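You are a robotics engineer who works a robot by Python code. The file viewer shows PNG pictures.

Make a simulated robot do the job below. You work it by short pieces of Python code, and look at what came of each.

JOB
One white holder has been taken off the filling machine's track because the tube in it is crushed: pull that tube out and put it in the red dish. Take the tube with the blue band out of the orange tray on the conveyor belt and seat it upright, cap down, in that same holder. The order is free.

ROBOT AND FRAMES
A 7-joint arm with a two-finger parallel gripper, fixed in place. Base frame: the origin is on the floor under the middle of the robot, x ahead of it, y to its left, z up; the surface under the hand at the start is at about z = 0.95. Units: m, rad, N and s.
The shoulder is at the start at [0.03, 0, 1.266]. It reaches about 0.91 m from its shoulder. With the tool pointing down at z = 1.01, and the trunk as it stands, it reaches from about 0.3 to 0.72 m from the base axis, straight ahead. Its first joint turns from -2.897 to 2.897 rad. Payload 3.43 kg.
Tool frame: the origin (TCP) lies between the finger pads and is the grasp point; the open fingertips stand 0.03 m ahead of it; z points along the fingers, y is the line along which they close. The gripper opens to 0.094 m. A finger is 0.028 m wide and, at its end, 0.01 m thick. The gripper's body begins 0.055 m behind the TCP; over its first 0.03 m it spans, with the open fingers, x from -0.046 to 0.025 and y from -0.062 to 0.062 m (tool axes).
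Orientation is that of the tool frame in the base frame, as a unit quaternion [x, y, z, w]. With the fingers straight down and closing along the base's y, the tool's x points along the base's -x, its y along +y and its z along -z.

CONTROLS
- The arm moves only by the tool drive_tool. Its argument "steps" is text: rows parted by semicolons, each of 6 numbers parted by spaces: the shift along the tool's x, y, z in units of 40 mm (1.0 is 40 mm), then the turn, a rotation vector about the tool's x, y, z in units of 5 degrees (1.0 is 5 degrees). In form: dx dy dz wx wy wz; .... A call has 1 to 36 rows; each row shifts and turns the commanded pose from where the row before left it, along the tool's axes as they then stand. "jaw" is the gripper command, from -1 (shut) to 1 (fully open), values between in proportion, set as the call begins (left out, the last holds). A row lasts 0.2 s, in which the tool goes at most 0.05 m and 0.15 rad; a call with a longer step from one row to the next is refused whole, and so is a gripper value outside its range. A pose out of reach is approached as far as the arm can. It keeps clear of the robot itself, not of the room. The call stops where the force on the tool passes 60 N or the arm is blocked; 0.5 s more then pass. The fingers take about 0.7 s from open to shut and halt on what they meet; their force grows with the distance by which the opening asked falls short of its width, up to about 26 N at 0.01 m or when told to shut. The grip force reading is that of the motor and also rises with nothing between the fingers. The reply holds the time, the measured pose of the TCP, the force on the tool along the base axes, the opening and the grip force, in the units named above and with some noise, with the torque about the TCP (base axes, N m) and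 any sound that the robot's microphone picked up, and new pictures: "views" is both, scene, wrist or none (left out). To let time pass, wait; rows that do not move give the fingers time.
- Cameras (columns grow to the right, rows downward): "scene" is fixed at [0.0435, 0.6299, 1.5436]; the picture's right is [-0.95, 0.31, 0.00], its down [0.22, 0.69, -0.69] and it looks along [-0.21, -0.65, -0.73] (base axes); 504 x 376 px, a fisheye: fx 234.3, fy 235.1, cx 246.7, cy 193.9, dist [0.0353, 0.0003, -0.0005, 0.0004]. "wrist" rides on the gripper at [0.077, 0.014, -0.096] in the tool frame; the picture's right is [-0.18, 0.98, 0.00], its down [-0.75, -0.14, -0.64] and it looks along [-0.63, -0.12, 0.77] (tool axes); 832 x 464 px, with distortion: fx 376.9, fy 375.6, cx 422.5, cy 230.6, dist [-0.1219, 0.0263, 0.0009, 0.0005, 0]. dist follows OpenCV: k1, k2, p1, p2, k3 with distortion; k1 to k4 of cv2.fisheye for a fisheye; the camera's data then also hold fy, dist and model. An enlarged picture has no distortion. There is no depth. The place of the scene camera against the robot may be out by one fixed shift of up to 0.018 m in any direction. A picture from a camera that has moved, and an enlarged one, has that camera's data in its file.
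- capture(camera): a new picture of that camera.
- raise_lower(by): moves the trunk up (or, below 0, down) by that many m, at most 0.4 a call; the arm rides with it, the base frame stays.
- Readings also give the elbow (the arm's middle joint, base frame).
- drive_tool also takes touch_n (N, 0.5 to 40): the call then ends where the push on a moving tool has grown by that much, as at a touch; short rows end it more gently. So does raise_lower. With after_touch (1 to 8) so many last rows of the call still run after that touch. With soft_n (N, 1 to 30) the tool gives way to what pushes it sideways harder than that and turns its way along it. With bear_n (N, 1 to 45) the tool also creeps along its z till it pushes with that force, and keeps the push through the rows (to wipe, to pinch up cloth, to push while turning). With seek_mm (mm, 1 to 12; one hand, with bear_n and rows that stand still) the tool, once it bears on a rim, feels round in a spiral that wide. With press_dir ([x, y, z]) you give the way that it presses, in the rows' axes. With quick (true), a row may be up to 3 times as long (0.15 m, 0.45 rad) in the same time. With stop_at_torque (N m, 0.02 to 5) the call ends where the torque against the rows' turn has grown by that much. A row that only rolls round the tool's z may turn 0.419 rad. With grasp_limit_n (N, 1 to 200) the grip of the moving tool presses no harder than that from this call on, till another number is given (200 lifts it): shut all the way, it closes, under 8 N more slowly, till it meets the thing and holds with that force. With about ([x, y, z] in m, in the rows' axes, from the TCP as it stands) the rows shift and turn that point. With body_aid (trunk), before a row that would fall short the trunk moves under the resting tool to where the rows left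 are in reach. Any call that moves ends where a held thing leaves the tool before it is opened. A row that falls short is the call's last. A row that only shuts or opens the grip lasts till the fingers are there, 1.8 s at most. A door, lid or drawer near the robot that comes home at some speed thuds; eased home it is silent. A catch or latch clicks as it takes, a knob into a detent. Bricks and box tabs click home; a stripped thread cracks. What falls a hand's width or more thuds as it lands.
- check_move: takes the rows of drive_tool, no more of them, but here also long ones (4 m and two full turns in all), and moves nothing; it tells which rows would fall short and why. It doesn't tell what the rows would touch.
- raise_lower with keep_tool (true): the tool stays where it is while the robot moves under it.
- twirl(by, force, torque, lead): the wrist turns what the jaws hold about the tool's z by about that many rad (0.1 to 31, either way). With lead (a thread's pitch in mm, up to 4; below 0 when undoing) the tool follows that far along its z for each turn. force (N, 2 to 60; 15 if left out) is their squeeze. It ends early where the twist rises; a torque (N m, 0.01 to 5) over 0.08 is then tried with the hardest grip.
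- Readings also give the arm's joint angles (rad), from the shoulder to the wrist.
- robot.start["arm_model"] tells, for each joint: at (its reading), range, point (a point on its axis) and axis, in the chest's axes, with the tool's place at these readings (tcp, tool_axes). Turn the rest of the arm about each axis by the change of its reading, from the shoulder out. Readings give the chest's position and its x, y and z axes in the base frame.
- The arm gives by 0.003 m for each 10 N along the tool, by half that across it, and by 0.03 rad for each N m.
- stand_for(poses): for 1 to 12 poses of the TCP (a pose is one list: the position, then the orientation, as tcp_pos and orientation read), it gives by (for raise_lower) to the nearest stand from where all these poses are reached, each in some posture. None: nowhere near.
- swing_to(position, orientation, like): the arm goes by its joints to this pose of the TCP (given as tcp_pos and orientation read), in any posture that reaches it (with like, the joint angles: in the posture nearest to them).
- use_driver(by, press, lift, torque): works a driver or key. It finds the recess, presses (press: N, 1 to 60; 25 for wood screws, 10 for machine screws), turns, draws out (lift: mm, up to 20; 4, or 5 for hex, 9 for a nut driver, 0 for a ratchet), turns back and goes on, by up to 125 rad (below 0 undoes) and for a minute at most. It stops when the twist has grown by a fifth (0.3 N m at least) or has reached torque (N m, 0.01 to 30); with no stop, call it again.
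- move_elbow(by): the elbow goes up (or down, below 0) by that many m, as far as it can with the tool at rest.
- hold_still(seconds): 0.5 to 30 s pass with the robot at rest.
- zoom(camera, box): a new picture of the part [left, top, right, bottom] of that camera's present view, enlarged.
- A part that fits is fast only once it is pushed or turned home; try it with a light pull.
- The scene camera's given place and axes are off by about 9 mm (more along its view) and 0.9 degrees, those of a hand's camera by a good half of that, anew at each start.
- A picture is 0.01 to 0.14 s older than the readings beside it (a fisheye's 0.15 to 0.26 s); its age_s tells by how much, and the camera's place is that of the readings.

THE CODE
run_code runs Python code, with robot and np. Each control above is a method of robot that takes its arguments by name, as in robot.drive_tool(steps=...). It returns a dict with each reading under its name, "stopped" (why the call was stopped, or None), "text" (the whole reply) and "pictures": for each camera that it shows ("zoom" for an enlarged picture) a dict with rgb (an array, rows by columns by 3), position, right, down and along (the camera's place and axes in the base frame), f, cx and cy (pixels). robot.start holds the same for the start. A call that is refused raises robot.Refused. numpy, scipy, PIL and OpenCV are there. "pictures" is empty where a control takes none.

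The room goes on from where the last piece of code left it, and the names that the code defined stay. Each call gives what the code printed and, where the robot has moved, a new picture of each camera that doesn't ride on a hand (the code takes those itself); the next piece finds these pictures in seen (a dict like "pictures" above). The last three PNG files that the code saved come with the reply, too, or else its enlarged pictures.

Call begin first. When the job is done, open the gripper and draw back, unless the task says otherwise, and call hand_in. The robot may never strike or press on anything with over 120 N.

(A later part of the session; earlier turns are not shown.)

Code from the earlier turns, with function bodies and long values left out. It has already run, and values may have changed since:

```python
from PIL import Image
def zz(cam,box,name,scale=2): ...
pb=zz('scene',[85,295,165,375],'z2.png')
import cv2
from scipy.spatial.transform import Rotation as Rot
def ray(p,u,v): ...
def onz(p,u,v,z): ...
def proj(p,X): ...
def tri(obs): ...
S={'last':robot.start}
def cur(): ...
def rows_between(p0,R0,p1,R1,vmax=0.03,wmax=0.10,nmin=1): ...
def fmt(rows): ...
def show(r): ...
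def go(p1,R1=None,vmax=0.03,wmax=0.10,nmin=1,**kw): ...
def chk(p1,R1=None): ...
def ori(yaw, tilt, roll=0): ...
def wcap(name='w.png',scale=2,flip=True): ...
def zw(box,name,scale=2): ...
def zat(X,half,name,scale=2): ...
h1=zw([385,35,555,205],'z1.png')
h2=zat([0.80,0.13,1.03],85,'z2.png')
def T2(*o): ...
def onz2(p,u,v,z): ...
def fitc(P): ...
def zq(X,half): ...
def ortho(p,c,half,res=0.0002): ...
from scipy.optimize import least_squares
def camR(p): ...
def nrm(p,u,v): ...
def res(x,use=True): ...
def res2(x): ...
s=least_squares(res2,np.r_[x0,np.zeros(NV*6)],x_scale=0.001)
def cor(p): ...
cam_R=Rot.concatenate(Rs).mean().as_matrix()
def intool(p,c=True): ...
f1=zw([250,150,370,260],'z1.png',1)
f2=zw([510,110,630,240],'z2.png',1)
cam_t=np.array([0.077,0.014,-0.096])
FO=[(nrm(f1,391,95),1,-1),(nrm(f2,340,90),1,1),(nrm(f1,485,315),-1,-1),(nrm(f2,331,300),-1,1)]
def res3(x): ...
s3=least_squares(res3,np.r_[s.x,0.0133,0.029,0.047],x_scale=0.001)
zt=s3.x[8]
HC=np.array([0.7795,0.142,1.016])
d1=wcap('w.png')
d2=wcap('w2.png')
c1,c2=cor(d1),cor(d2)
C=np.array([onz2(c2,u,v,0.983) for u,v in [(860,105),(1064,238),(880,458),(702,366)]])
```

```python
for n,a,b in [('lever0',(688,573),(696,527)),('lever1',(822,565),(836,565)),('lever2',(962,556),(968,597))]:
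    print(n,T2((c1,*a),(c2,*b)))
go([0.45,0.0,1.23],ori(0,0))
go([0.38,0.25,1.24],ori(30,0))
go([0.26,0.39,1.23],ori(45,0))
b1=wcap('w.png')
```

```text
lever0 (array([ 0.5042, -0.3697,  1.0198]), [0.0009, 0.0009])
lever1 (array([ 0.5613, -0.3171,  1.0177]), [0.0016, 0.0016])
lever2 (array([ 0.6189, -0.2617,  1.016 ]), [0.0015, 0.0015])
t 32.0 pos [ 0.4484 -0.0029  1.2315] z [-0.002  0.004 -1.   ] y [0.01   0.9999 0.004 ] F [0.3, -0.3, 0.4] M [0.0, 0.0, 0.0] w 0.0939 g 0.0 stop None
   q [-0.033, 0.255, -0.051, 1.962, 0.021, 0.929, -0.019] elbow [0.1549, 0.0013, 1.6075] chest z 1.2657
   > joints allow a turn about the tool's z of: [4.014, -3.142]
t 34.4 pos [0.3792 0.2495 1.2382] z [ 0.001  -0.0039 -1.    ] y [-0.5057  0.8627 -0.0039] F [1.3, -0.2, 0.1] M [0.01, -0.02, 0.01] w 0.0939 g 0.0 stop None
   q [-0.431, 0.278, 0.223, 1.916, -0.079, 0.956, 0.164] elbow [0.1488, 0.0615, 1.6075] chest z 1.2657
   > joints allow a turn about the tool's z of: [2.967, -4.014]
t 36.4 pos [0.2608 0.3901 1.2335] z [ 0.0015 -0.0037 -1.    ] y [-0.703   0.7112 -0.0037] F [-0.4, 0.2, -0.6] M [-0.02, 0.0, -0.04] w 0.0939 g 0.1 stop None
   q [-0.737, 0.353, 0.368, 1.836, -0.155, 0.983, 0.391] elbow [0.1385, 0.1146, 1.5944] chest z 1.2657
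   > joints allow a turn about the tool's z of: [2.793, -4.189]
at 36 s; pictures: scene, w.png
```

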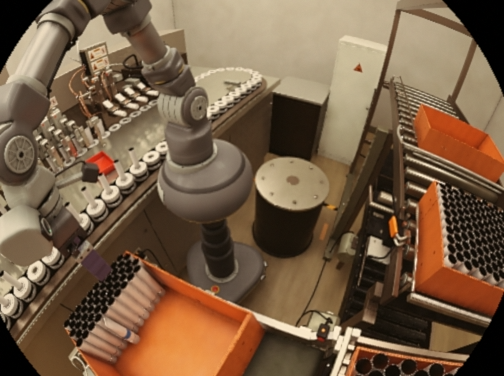

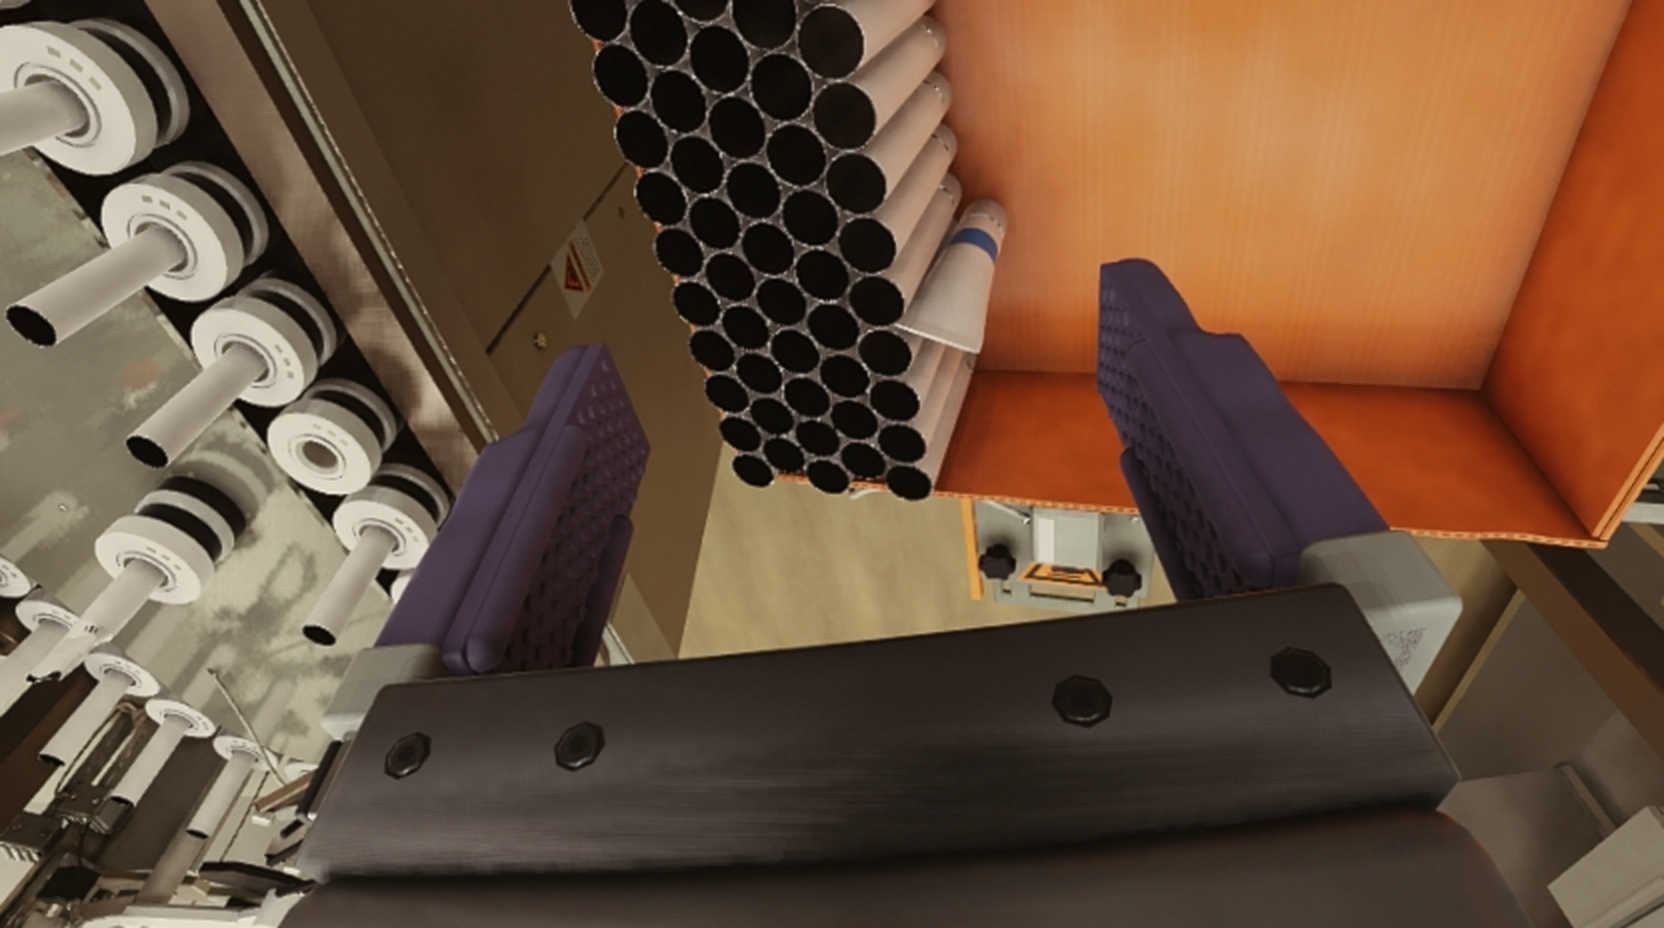

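```python
bz1=zw([400,85,550,205],'z1.png')
print(T2((cor(bz1),0,0),(pb,433,297)) if False else '')
print(tri([(cor(b1),898/2,326/2),(pb,429/2,245/2)]),tri([(cor(b1),978/2,351/2),(pb,437/2,349/2)]))
go([0.22,0.47,1.20],ori(10,0))
b2=wcap('w.png')
bz2=zat([0.30,0.47,0.99],75,'z2.png')
```

```text
z1.png (461, 832, 3) 1384.6 216.1 555.0 [0.1974 0.3467 1.3296]

(array([0.3131, 0.447 , 1.0612]), [0.0016, 0.0016]) (array([0.3008, 0.4771, 1.0703]), [0.0024, 0.0024])
t 38.3 pos [0.2198 0.4686 1.1959] z [-0.0002  0.002  -1.    ] y [-0.1773  0.9842  0.002 ] F [0.0, 0.4, -1.0] M [-0.01, 0.02, 0.0] w 0.0939 g 0.0 stop None
   q [-1.005, 0.518, 0.246, 1.679, -0.147, 0.962, 1.127] elbow [0.1359, 0.1833, 1.5602] chest z 1.2657
   > joints allow a turn about the tool's z of: [2.793, -4.887]
z2.png (461, 832, 3) 1120.2 417.7 483.5 [0.1429 0.4719 1.2919]
at 38 s; pictures: scene, z1.png, w.png, z2.png
```

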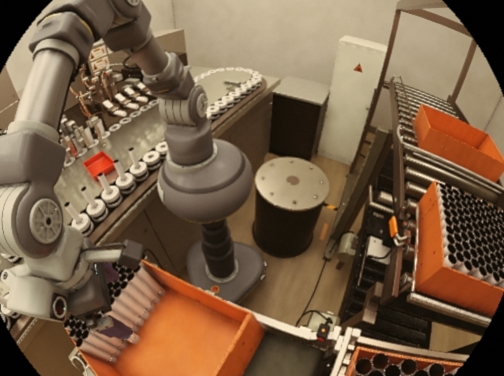

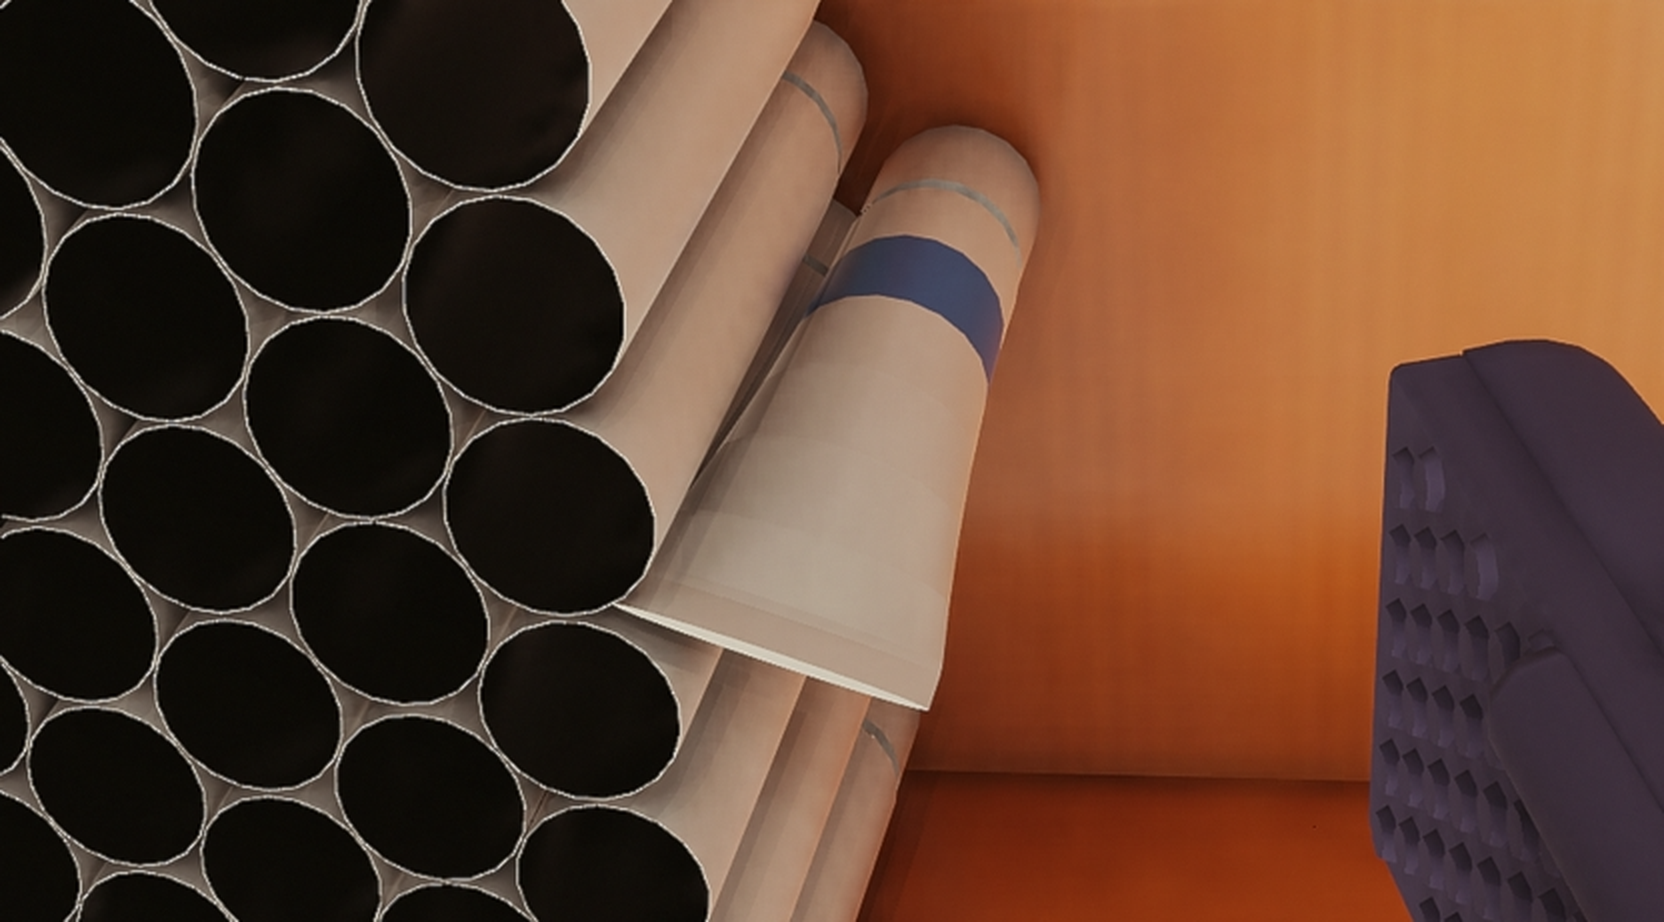

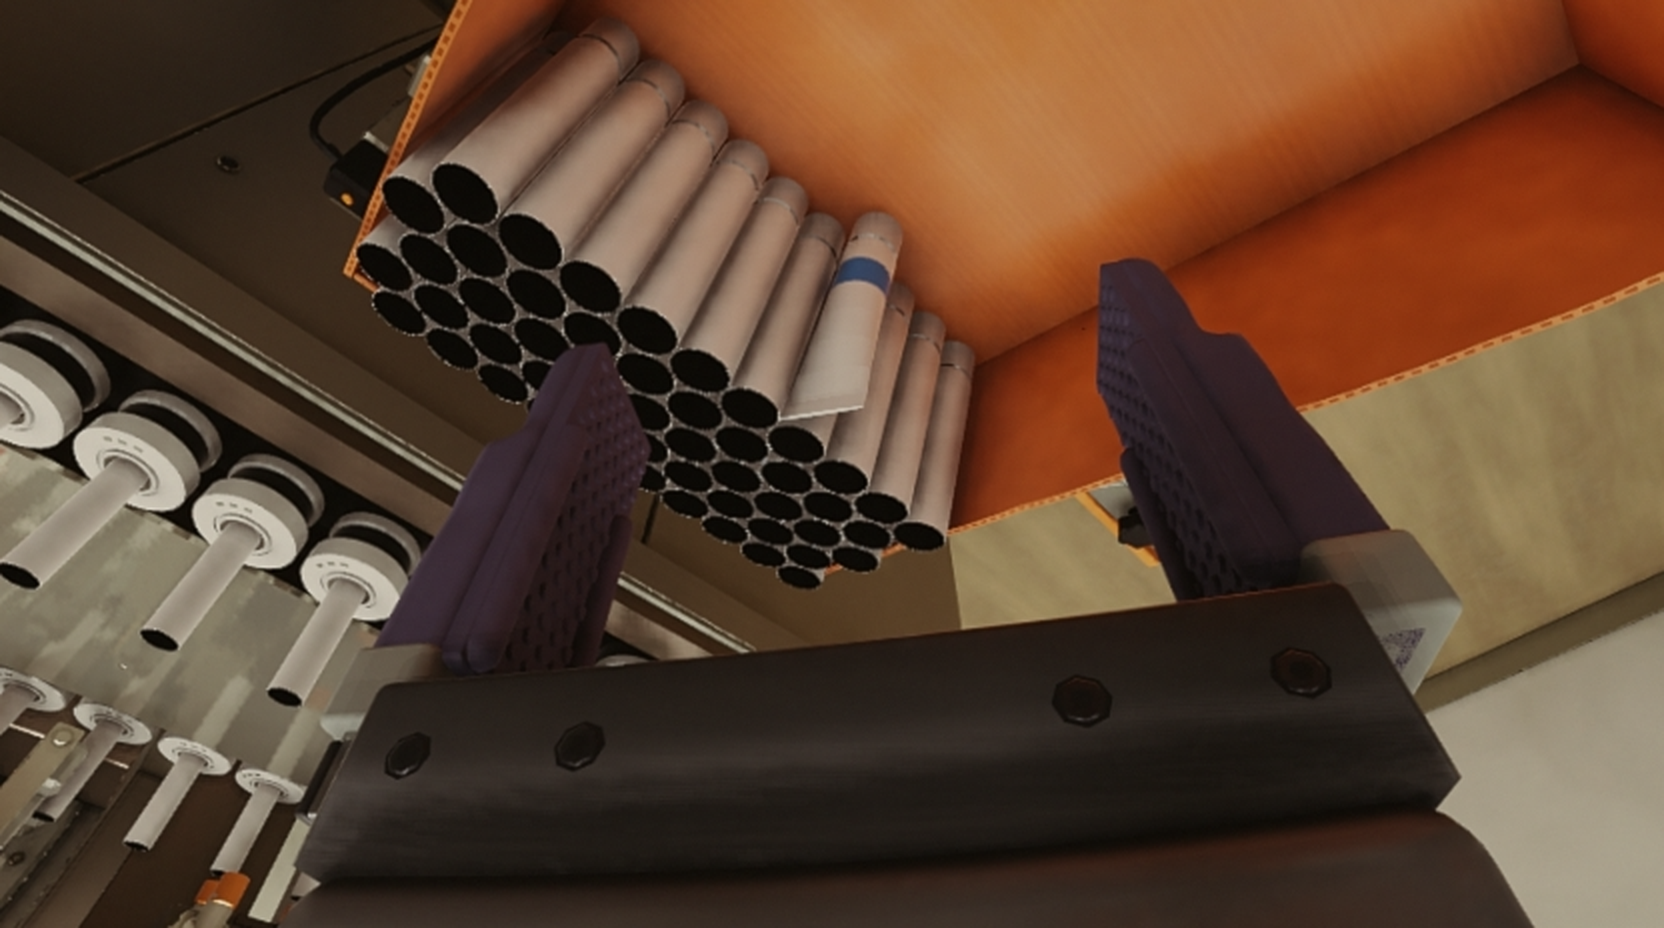

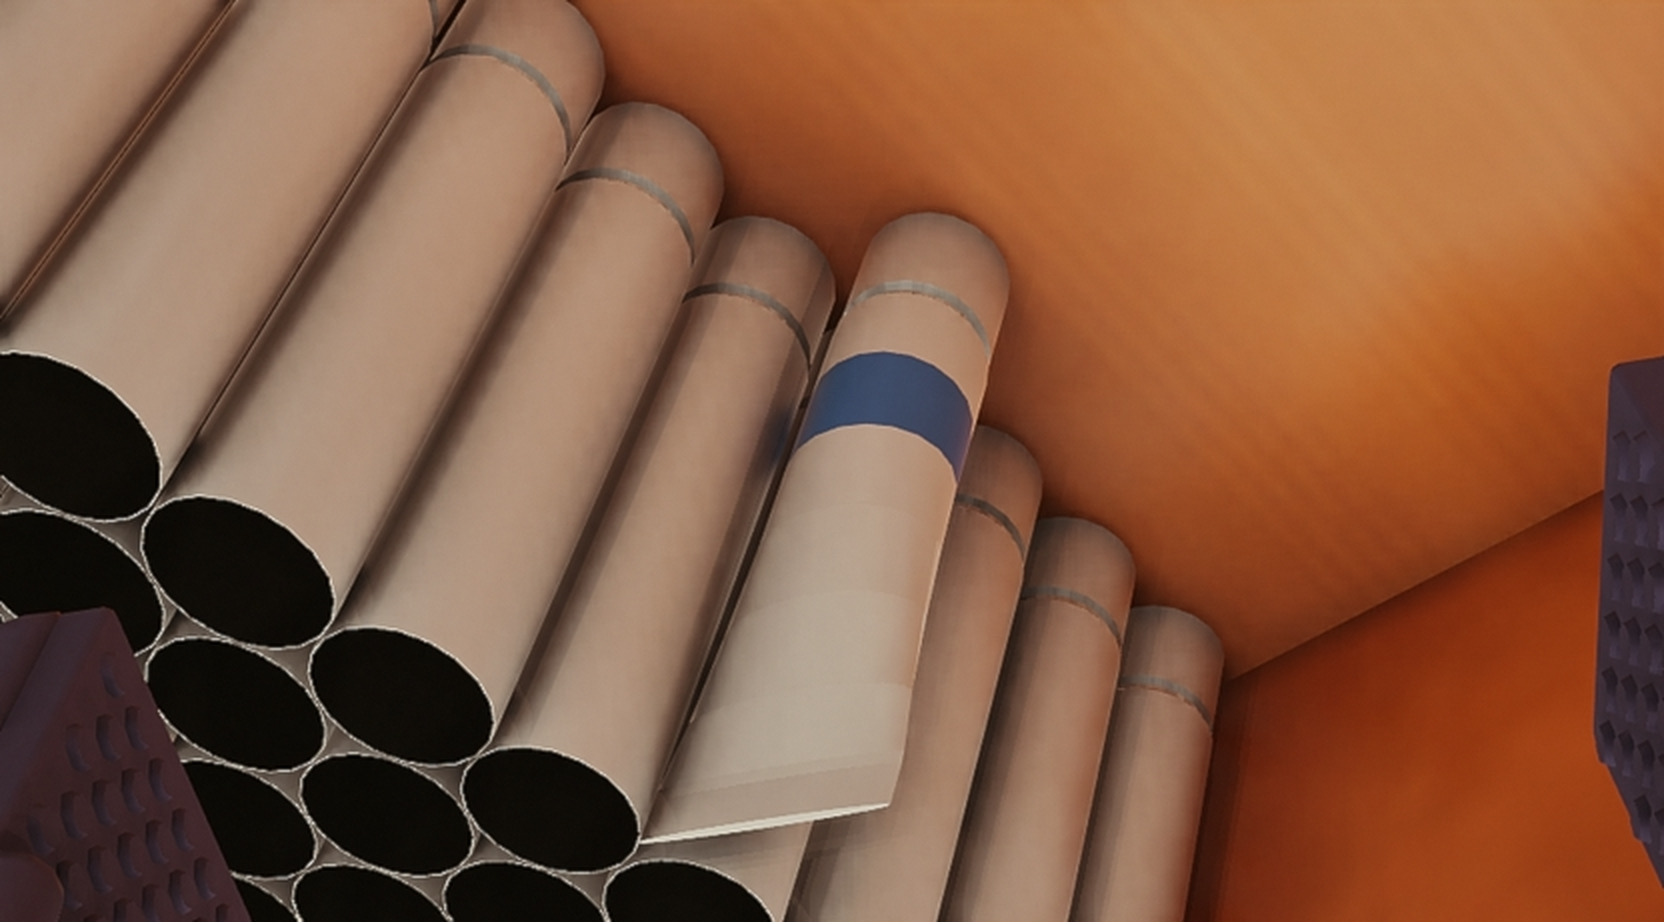

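```python
q1,q2=cor(bz1),cor(bz2)
A,e=T2((q1,613,605),(q2,640,843));print('seal a',A,e)
B,e=T2((q1,930,709),(q2,889,804));print('seal b',B,e)
print('mid',(A+B)/2,'len',np.linalg.norm(A-B),'yaw',np.degrees(np.arctan2(*(B-A)[1::-1])))
for n,a,b in [('nb0',(513,304),(401,696)),('nb1',(549,515),(551,810)),('nb-1',(474,70),(238,572))]:
    print(n,T2((q1,*a),(q2,*b)))
print('floor corner',T2((cor(b1),1482,389),(cor(b2),1580,66)))
for z in (0.93,0.935,0.94,0.945):
    print(z,fitc([onz2(q1,u,v,z) for u,v in [(880,168),(910,138),(955,124),(1000,135),(1030,162),(1039,200)]]),fitc([onz2(q2,u,v,z) for u,v in [(872,240),(895,219),(932,211),(975,222),(1002,246),(1009,275)]]))
print('rim',[onz2(cor(b1),u,v,1.05) for u,v in [(935,495),(1605,545)]],[onz2(cor(b2),u,v,1.05) for u,v in [(345,272),(465,0),(950,530),(1660,275)]])
print([ (uv,onz2(cor(b1),*uv,1.063)) for uv in [(831,41),(843,115),(855,183),(866,244),(876,301),(884,352),(893,398),(901,441),(908,482)]])
```

```text
seal a [0.3112 0.4441 1.0631] [0.0, 0.0]
seal b [0.2972 0.4754 1.0741] [0.0, 0.0]
mid [0.3042 0.4597 1.0686] len 0.036034144203181 yaw 114.06850197697452
nb0 (array([0.2903, 0.4158, 1.0608]), [0.0002, 0.0002])
nb1 (array([0.3074, 0.4328, 1.0609]), [0.0002, 0.0002])
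nb-1 (array([0.2732, 0.399 , 1.061 ]), [0.0001, 0.0001])
floor corner (array([0.1777, 0.7048, 1.0469]), [0.0007, 0.0007])
0.93 (array([0.2869, 0.4954]), np.float64(0.0129), np.float64(0.0002)) (array([0.2937, 0.4849]), np.float64(0.013), np.float64(0.0003))
0.935 (array([0.2858, 0.4935]), np.float64(0.0127), np.float64(0.0002)) (array([0.2916, 0.4847]), np.float64(0.0128), np.float64(0.0003))
0.94 (array([0.2846, 0.4916]), np.float64(0.0126), np.float64(0.0002)) (array([0.2895, 0.4845]), np.float64(0.0127), np.float64(0.0003))
0.945 (array([0.2835, 0.4897]), np.float64(0.0124), np.float64(0.0002)) (array([0.2874, 0.4843]), np.float64(0.0125), np.float64(0.0003))
rim [array([0.3826, 0.5238, 1.05  ]), array([0.1833, 0.8857, 1.05  ])] [array([0.2522, 0.2864, 1.05  ]), array([0.1666, 0.358 , 1.05  ]), array([0.383 , 0.5162, 1.05  ]), array([0.248, 0.783, 1.05 ])]
[((831, 41), array([0.2377, 0.3641, 1.063 ])), ((843, 115), array([0.2551, 0.3807, 1.063 ])), ((855, 183), array([0.2724, 0.3977, 1.063 ])), ((866, 244), array([0.2892, 0.4145, 1.063 ])), ((876, 301), array([0.3065, 0.4316, 1.063 ])), ((884, 352), array([0.3237, 0.4481, 1.063 ])), ((893, 398), array([0.3401, 0.465 , 1.063 ])), ((901, 441), array([0.357 , 0.4821, 1.063 ])), ((908, 482), array([0.3748, 0.4997, 1.063 ]))]
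at 38 s; pictures: none, as the robot has not moved
```

```python
def R2(p,u,v): return ray(p,(u+0.5)/2-0.5,(v+0.5)/2-0.5)
arcs={0:[(q1,[(880,168),(910,138),(955,124),(1000,135),(1030,162),(1039,200)]),(q2,[(872,240),(895,219),(932,211),(975,222),(1002,246),(1009,275)])],
1:[(q1,[(850,252),(880,238),(910,235),(950,247),(985,278),(1003,320)]),(q2,[(825,374),(850,357),(885,351),(925,362),(958,387),(972,415)])],
2:[(q1,[(820,304),(850,295),(885,296),(930,311),(965,338),(985,368)]),(q2,[(803,441),(835,426),(870,423),(910,433),(940,453),(956,476)])]}
def axis_from(x): 
    a=np.array([x[0],x[1],1.0]); return a/np.linalg.norm(a)
def rb(x):
    base=x[:3];a=axis_from(x[3:5]);L=x[5];hs=[0,x[6],x[7]];rs=[x[8],x[9],x[9]];out=[]
    for k,l in arcs.items():
        c=base+a*hs[k]
        for p,pts in l:
            for u,v in pts:
                o,d=R2(p,u,v);P=o+d*((c-o)@a)/(d@a);out.append(np.linalg.norm(P-c)-rs[k])
    out+=list((base+a*L-(A+B)/2)*1.5); out.append((B-A)@a*0.5)
    return np.array(out)*1000
sb=least_squares(rb,[0.28,0.485,0.955,0.2,-0.2,0.12,0.03,0.04,0.012,0.012],x_scale=0.001)
print(sb.x,np.abs(sb.fun).max()); BA=axis_from(sb.x[3:5]); BB=sb.x[:3]; print(BA,np.degrees(np.arccos(BA[2])),np.degrees(np.arctan2(BA[1],BA[0])))
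fc=np.array([0.1777,0.7048,1.0469]); print('floor corner off plane',(fc-BB)@BA)
for P in [[0.2903,0.4158,1.0608],[0.3074,0.4328,1.0609],[0.3245,0.4498,1.061],[0.3416,0.4668,1.061]]:
    v=np.array(P)-BB; print(v@BA, v-(v@BA)*BA, np.linalg.norm(v-(v@BA)*BA))
```

```text
[ 0.2798  0.4846  0.9591  0.2242 -0.2245  0.1149  0.036   0.0514  0.0116
  0.0123] 0.8270075499796272
[ 0.2137 -0.214   0.9532] 17.60124723270301 -45.03486660085487
floor corner off plane 0.014717535458489119
0.1138608361263795 [-0.0138 -0.0445 -0.0069] 0.047085496260479025
0.11397309972457037 [ 0.0032 -0.0275 -0.0069] 0.02848513575739416
0.11408536332276126 [ 0.0203 -0.0104 -0.0069] 0.02384484753375058
0.11410230851240379 [ 0.0374  0.0066 -0.0069] 0.03859982162284358
at 38 s; pictures: none, as the robot has not moved
```

```python
go([0.28,0.38,1.24],ori(30,0))
go([0.50,0.12,1.24],ori(20,5))
Rg=ori(35,58); zg=Rg.as_matrix()[:,2]
G=np.array([HC[0],HC[1],1.047])-0.010*zg
pre=G-0.085*zg+np.array([0,0,0.03])
print(G,pre)
chk(pre+[0,0,0.05],Rg)
print(robot.stand_for(poses=[list(G)+list(Rg.as_quat()),list(pre)+list(Rg.as_quat()),list(G+[0,0,0.08])+list(Rg.as_quat())])['text'])
```

```text
t 39.6 pos [0.2816 0.3811 1.2407] z [-0.0025  0.0014 -1.    ] y [-0.5019  0.8649  0.0025] F [1.0, 0.2, -0.3] M [-0.01, 0.01, 0.01] w 0.0939 g 0.1 stop None
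   q [-0.737, 0.346, 0.309, 1.813, -0.119, 1.0, 0.565] elbow [0.1376, 0.1128, 1.5987] chest z 1.2657
   > joints allow a turn about the tool's z of: [2.618, -4.363]
t 42.6 pos [0.4984 0.1202 1.2403] z [ 0.0775  0.032  -0.9965] y [-0.3449  0.9386  0.0034] F [0.2, -0.4, 0.1] M [0.01, 0.04, 0.0] w 0.0939 g 0.0 stop None
   q [-0.171, 0.36, 0.094, 1.777, -0.03, 0.923, -0.075] elbow [0.19, 0.0318, 1.5925] chest z 1.2657
   > joints allow a turn about the tool's z of: [4.014, -3.84]
[0.7726 0.1371 1.0523] [0.7135 0.0958 1.1273]
every row is in reach
by: 0.0
at 43 s; pictures: scene
```

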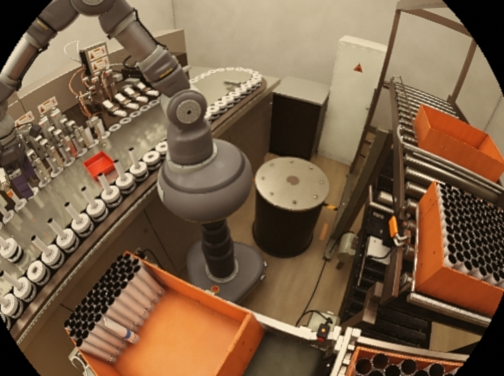

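```python
go([0.63,0.04,1.21],ori(35,25),wmax=0.08)
go([0.69,0.08,1.17],Rg,vmax=0.015,wmax=0.06)
go(pre,Rg,vmax=0.012,jaw=0.4)
def overlay(p,pts,name,scale=2,lines=()):
    im=cv2.resize(p['rgb'],None,fx=scale,fy=scale,interpolation=cv2.INTER_LANCZOS4).copy()
    q=cor(p)
    for X in pts:
        u,v=(proj(q,X)[0]+0.5)*scale-0.5; cv2.circle(im,(int(round(u)),int(round(v))),3,(0,255,0),-1)
    for Ls in lines:
        uv=(proj(q,np.array(Ls))+0.5)*scale-0.5; cv2.polylines(im,[np.round(uv).astype(np.int32)],False,(255,0,0),1,cv2.LINE_AA)
    Image.fromarray(im).save(name)
def circ(c,r,a=(0,0,1)):
    a=np.array(a,float);e1=np.cross(a,[0,1,0]);e1/=np.linalg.norm(e1);e2=np.cross(a,e1)
    return [np.array(c)+r*(np.cos(t)*e1+np.sin(t)*e2) for t in np.linspace(0,2*np.pi,50)]
p=wcap('w.png')
overlay(p,[HC,[HC[0],HC[1],1.047]],'w.png',lines=[circ(HC,0.0212),circ(HC,0.036)])
```

```text
t 44.4 pos [0.6307 0.0388 1.2124] z [ 0.351   0.2324 -0.9071] y [-0.5674  0.8234 -0.0086] F [0.0, 0.7, 0.0] M [-0.03, -0.02, 0.0] w 0.0939 g 0.0 stop None
   q [0.202, 0.583, 0.264, 1.581, 0.161, 0.635, -0.726] elbow [0.2592, -0.0376, 1.5522] chest z 1.2657
   > joints allow a turn about the tool's z of: [4.363, -3.142]
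t 47.0 pos [0.69   0.082  1.1694] z [ 0.6924  0.4882 -0.5312] y [-0.5749  0.8182  0.0027] F [0.1, 0.7, 0.2] M [0.0, -0.02, -0.02] w 0.0939 g 0.1 stop None
   q [0.677, 0.998, 0.969, 1.703, 0.276, -0.042, -1.216] elbow [0.2999, -0.1769, 1.4452] chest z 1.2657
   > joints allow a turn about the tool's z of: [5.934, -3.665]
t 48.8 pos [0.7142 0.0941 1.1288] z [ 0.6962  0.4911 -0.5235] y [-0.5755  0.8178  0.0017] F [-0.2, 0.9, 0.6] M [0.0, 0.0, -0.02] w 0.0662 g 0.1 stop None
   q [0.609, 1.127, 0.948, 1.6, 0.227, -0.07, -1.241] elbow [0.3237, -0.1707, 1.4032] chest z 1.2657
   > joints allow a turn about the tool's z of: [5.934, -3.665]
at 49 s; pictures: scene, w.png
```

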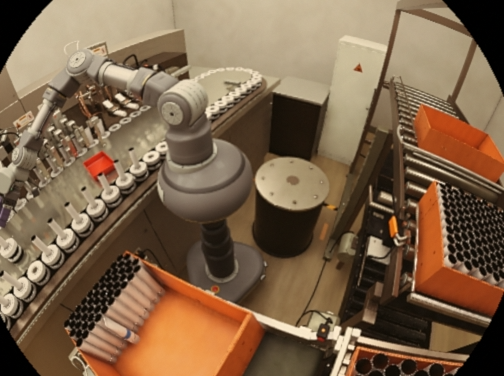

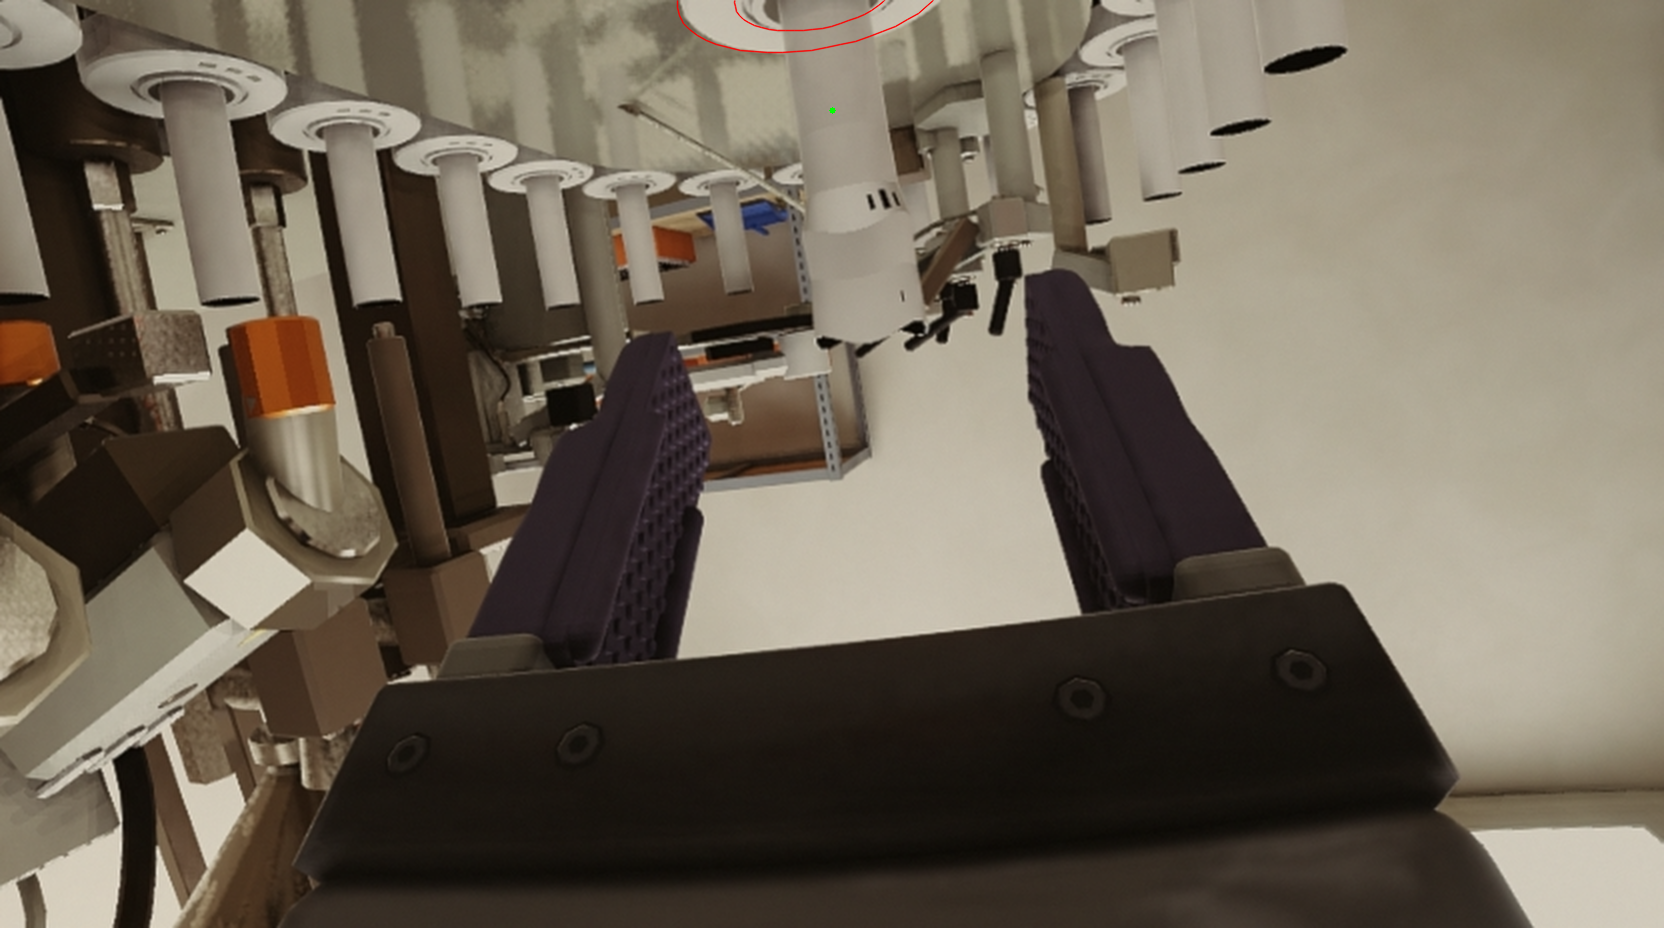

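```python
go(G-0.05*zg,Rg,vmax=0.008,touch_n=6)
p=wcap('w.png')
overlay(p,[HC,[HC[0],HC[1],1.047]],'w0.png',lines=[circ(HC,0.0212),circ(HC,0.036)])
if not S['last']['stopped']:
    go(G,Rg,vmax=0.005,touch_n=5)
    p=wcap('w.png')
    overlay(p,[HC,[HC[0],HC[1],1.047]],'w.png',lines=[circ(HC,0.0212),circ(HC,0.036)])
```

```text
t 51.7 pos [0.7379 0.1134 1.08  ] z [ 0.6948  0.4872 -0.529 ] y [-0.576   0.8174 -0.0038] F [-0.1, 0.5, -0.3] M [0.02, 0.02, 0.01] w 0.0662 g 0.0 stop None
   q [0.515, 1.251, 0.909, 1.466, 0.188, -0.077, -1.253] elbow [0.3538, -0.1491, 1.3559] chest z 1.2657
   > joints allow a turn about the tool's z of: [6.109, -4.887]
t 54.4 pos [0.7724 0.1366 1.0509] z [ 0.6923  0.4849 -0.5344] y [-0.5721  0.8202  0.0031] F [-0.7, -0.8, -0.4] M [-0.02, 0.06, 0.0] w 0.0662 g 0.0 stop None
   q [0.384, 1.339, 0.853, 1.255, 0.195, -0.016, -1.234] elbow [0.3751, -0.1094, 1.3257] chest z 1.2657
   > joints allow a turn about the tool's z of: [6.109, -5.061]
at 54 s; pictures: scene, w0.png, w.png
```

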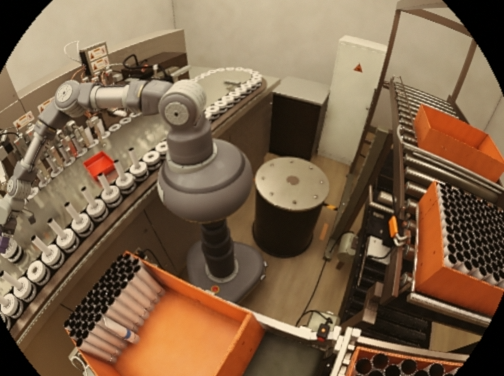

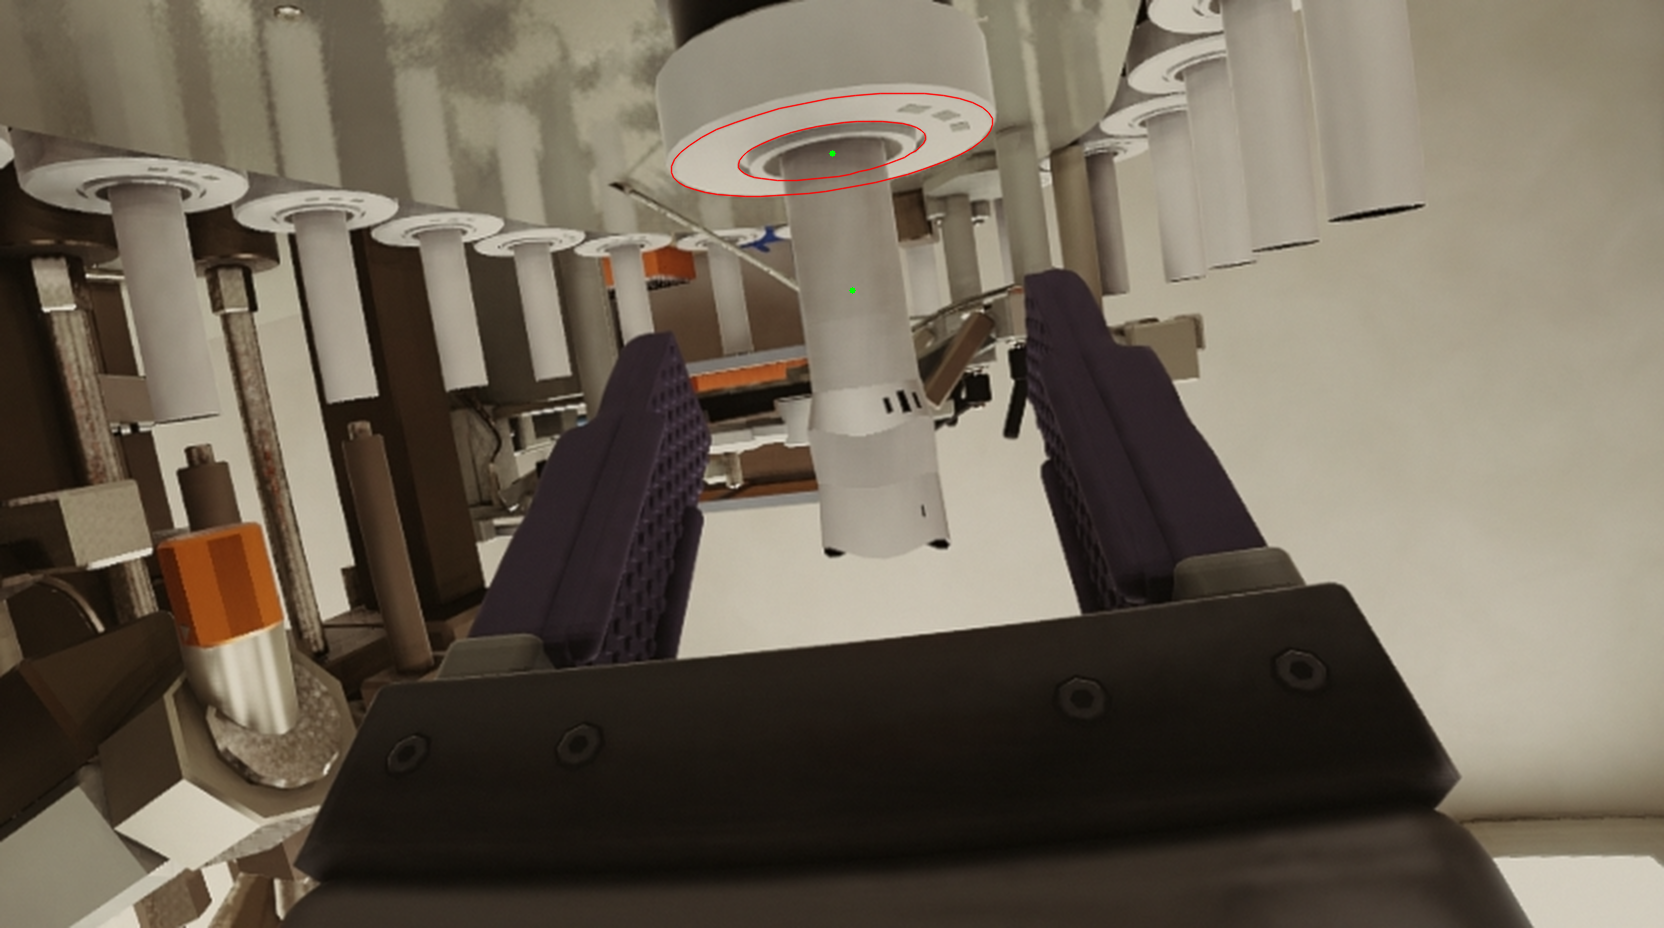

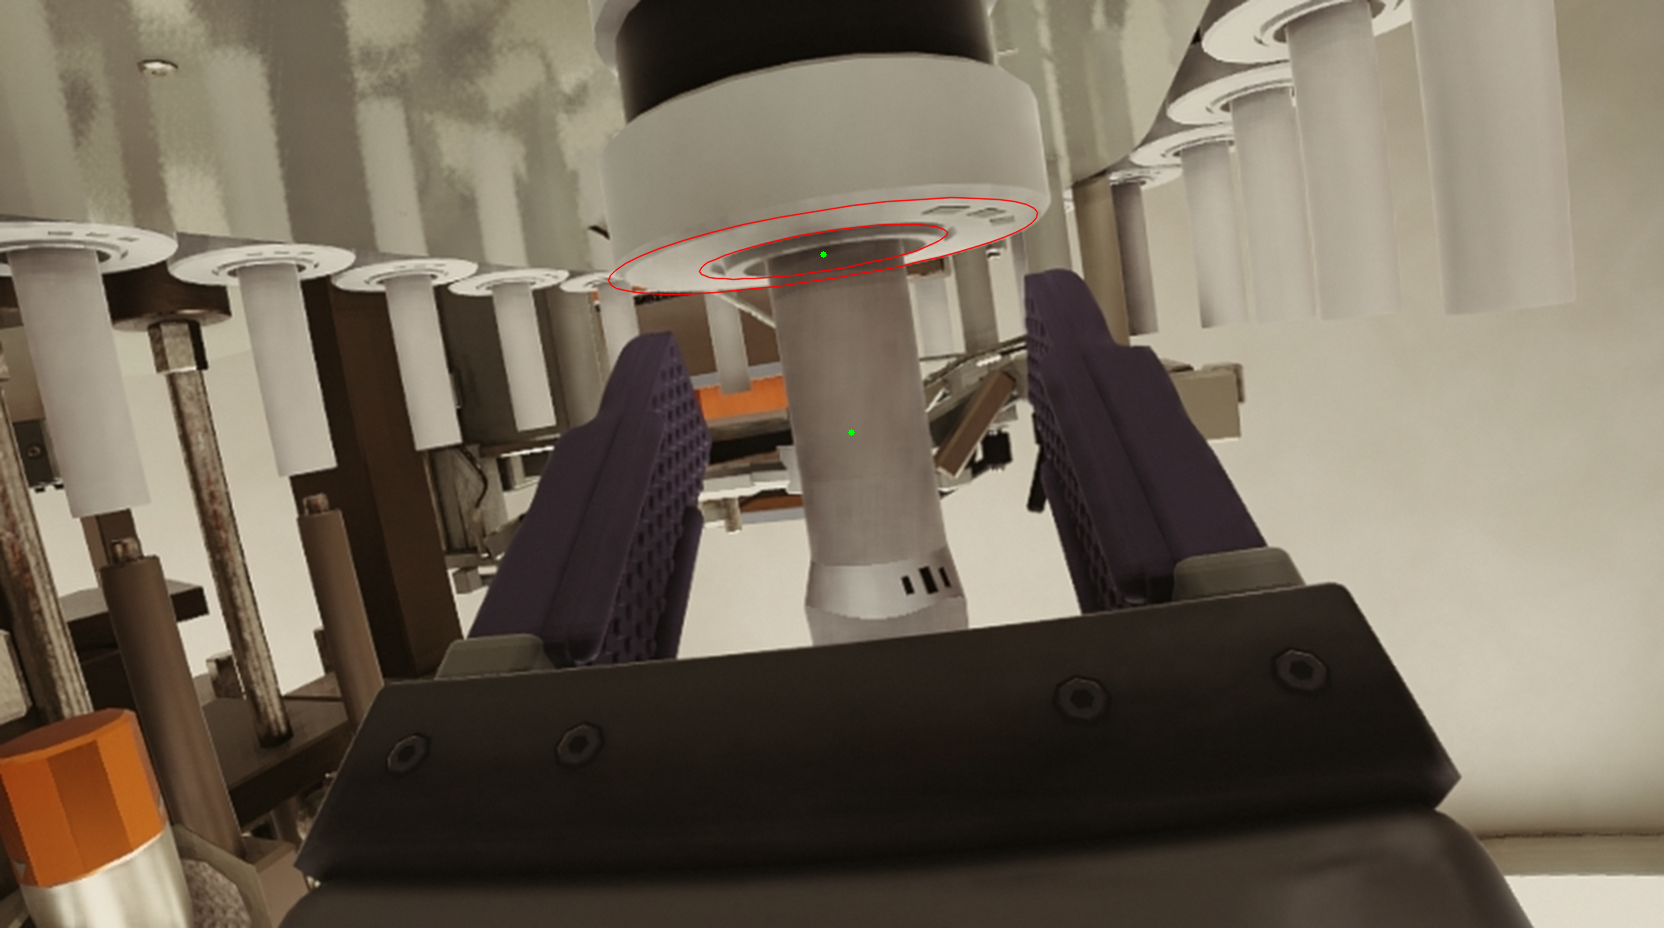

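```python
def tool_pt(p,u,v,dist=None,zplane=None):
    o,d=R2(intool(p),u,v)
    return o+d*((zplane-o[2])/d[2])
print(tool_pt(p,858,430,zplane=0.010),tool_pt(p,838,262,zplane=0.027))
yoff=tool_pt(p,858,430,zplane=0.010)[1]
def step(dtool=(0,0,0),dworld=None,n=1,**kw):
    p0,R0=cur()
    d=np.array(dtool,float) if dworld is None else R0.inv().apply(dworld)
    r=robot.drive_tool(steps=fmt([list(d/n/0.04)+[0,0,0]]*n),**kw); S['last']=r; show(r); return r
if abs(yoff)>0.0005: step((0,yoff,0),n=2)
step(n=1,jaw=-1,grasp_limit_n=12)
S['last']=robot.hold_still(seconds=1.0); show(S['last'])
p=wcap('w.png')
overlay(p,[HC,[HC[0],HC[1],1.047]],'w.png',lines=[circ(HC,0.0212),circ(HC,0.036)])
```

```text
[-0.0015 -0.0002  0.01  ] [0.0231 0.0006 0.027 ]
t 57.1 pos [0.7728 0.1383 1.0495] z [ 0.6904  0.4892 -0.5329] y [-0.5754  0.8178  0.0052] F [-0.2, 0.0, 0.2] M [-0.02, 0.02, -0.02] w 0.0265 g 12.1 stop None
   q [0.38, 1.337, 0.85, 1.255, 0.197, -0.014, -1.232] elbow [0.3748, -0.1114, 1.3261] chest z 1.2657
   > mean force: [0.05, -0.12, -0.04]
   > joints allow a turn about the tool's z of: [6.109, -5.061]
t 58.1 pos [0.7727 0.1383 1.0495] z [ 0.6904  0.4892 -0.5329] y [-0.5754  0.8178  0.0052] F [0.6, 0.0, 0.1] M [-0.01, 0.0, 0.02] w 0.0265 g 12.4 stop None
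   q [0.38, 1.337, 0.85, 1.255, 0.197, -0.016, -1.232] elbow [0.3748, -0.1114, 1.3261] chest z 1.2657
   > mean force: [0.07, 0.16, 0.13]
at 58 s; pictures: scene, w.png
```

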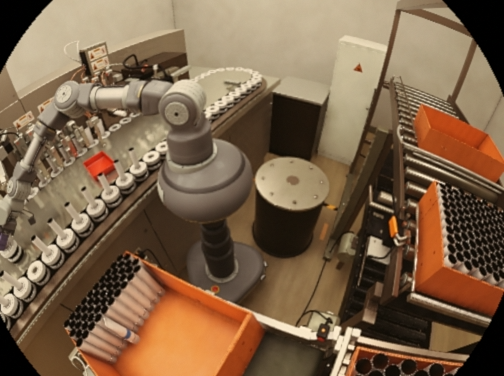

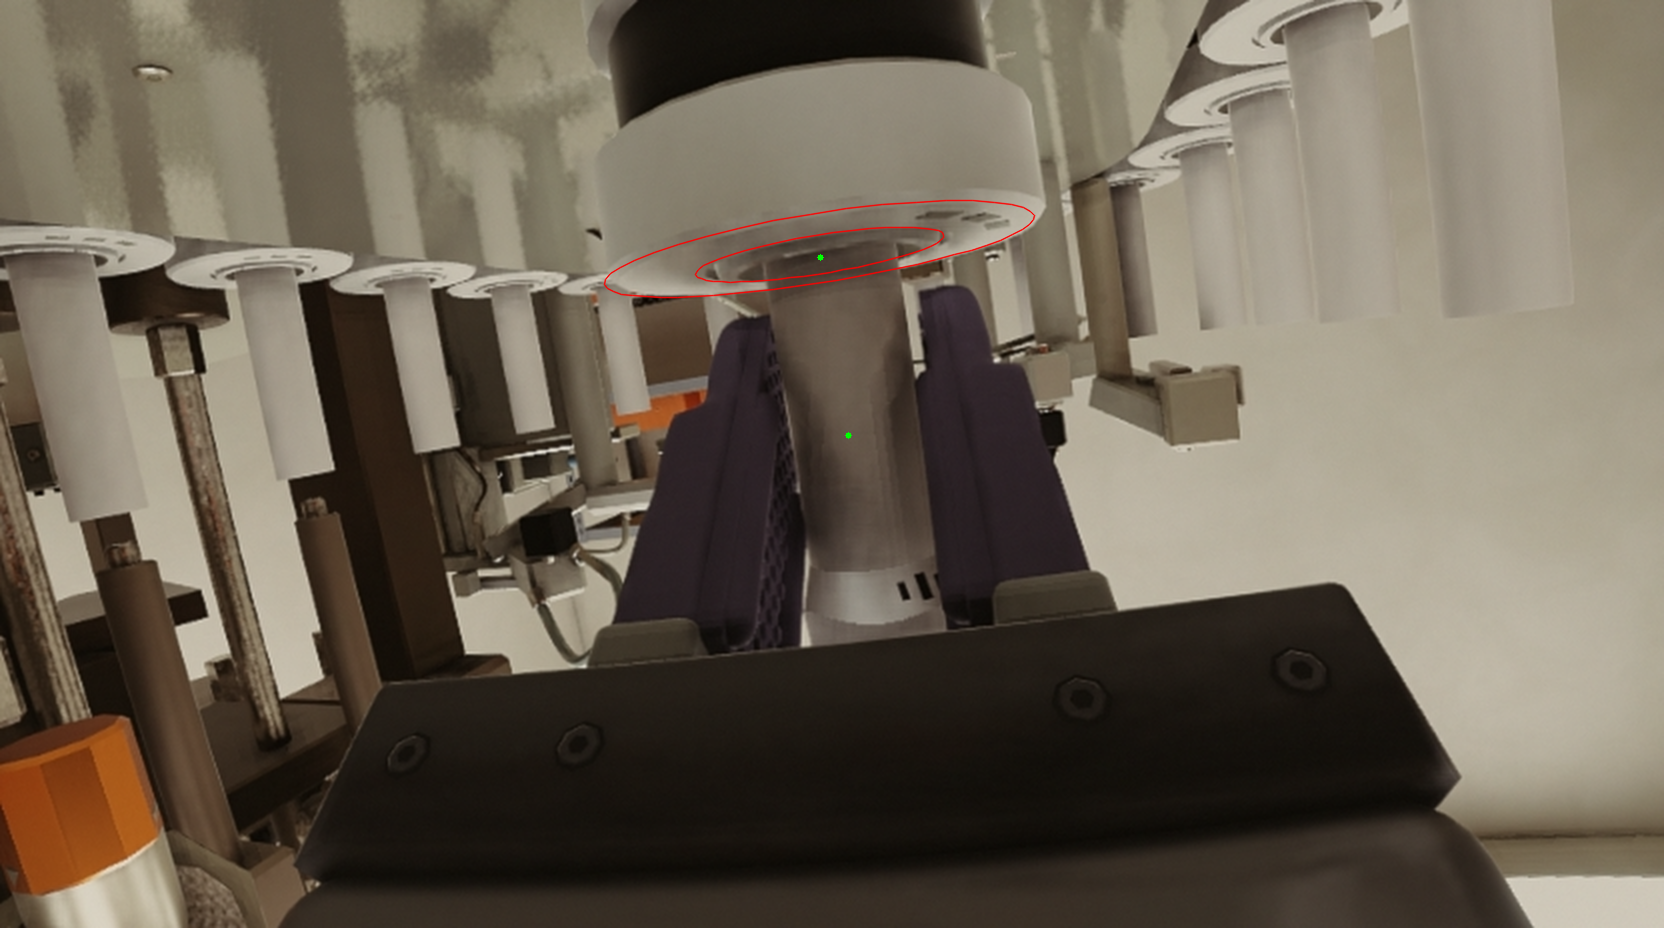

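```python
step(dworld=[0,0,0.008],n=5)
S['last']=robot.hold_still(seconds=1.0); show(S['last'])
p=wcap('w.png')
overlay(p,[HC],'w.png',lines=[circ(HC,0.0212),circ(HC,0.036)])
_=zz('scene',[0,215,50,275],'z1.png',1.5)
```

```text
t 59.5 pos [0.7728 0.1383 1.0594] z [ 0.6898  0.4879 -0.5349] y [-0.5739  0.8189  0.0069] F [0.0, 0.3, -0.8] M [-0.02, 0.01, -0.03] w 0.0265 g 11.9 stop None
   q [0.38, 1.316, 0.843, 1.26, 0.204, -0.007, -1.22] elbow [0.3713, -0.1077, 1.3333] chest z 1.2657
   > joints allow a turn about the tool's z of: [6.109, -3.84]
t 60.5 pos [0.7727 0.1382 1.0595] z [ 0.6898  0.4879 -0.5349] y [-0.5739  0.8189  0.0069] F [-0.8, -0.1, 0.0] M [-0.02, -0.02, -0.03] w 0.0265 g 12.5 stop None
   q [0.38, 1.316, 0.843, 1.26, 0.204, -0.007, -1.22] elbow [0.3713, -0.1077, 1.3333] chest z 1.2657
   > mean force: [-0.08, -0.1, 0.16]
z1.png {'position': array([0.0435, 0.6299, 1.5436]), 'right': array([-0.9515,  0.3078,  0.    ]), 'down': array([ 0.2242,  0.693 , -0.6852]), 'along': array([-0.2109, -0.652 , -0.7283]), 'f': 786.7, 'cx': 1349.5, 'cy': -14.3, 'age_s': 0.19} (504, 504, 3)
at 61 s; pictures: scene, w.png, z1.png
```

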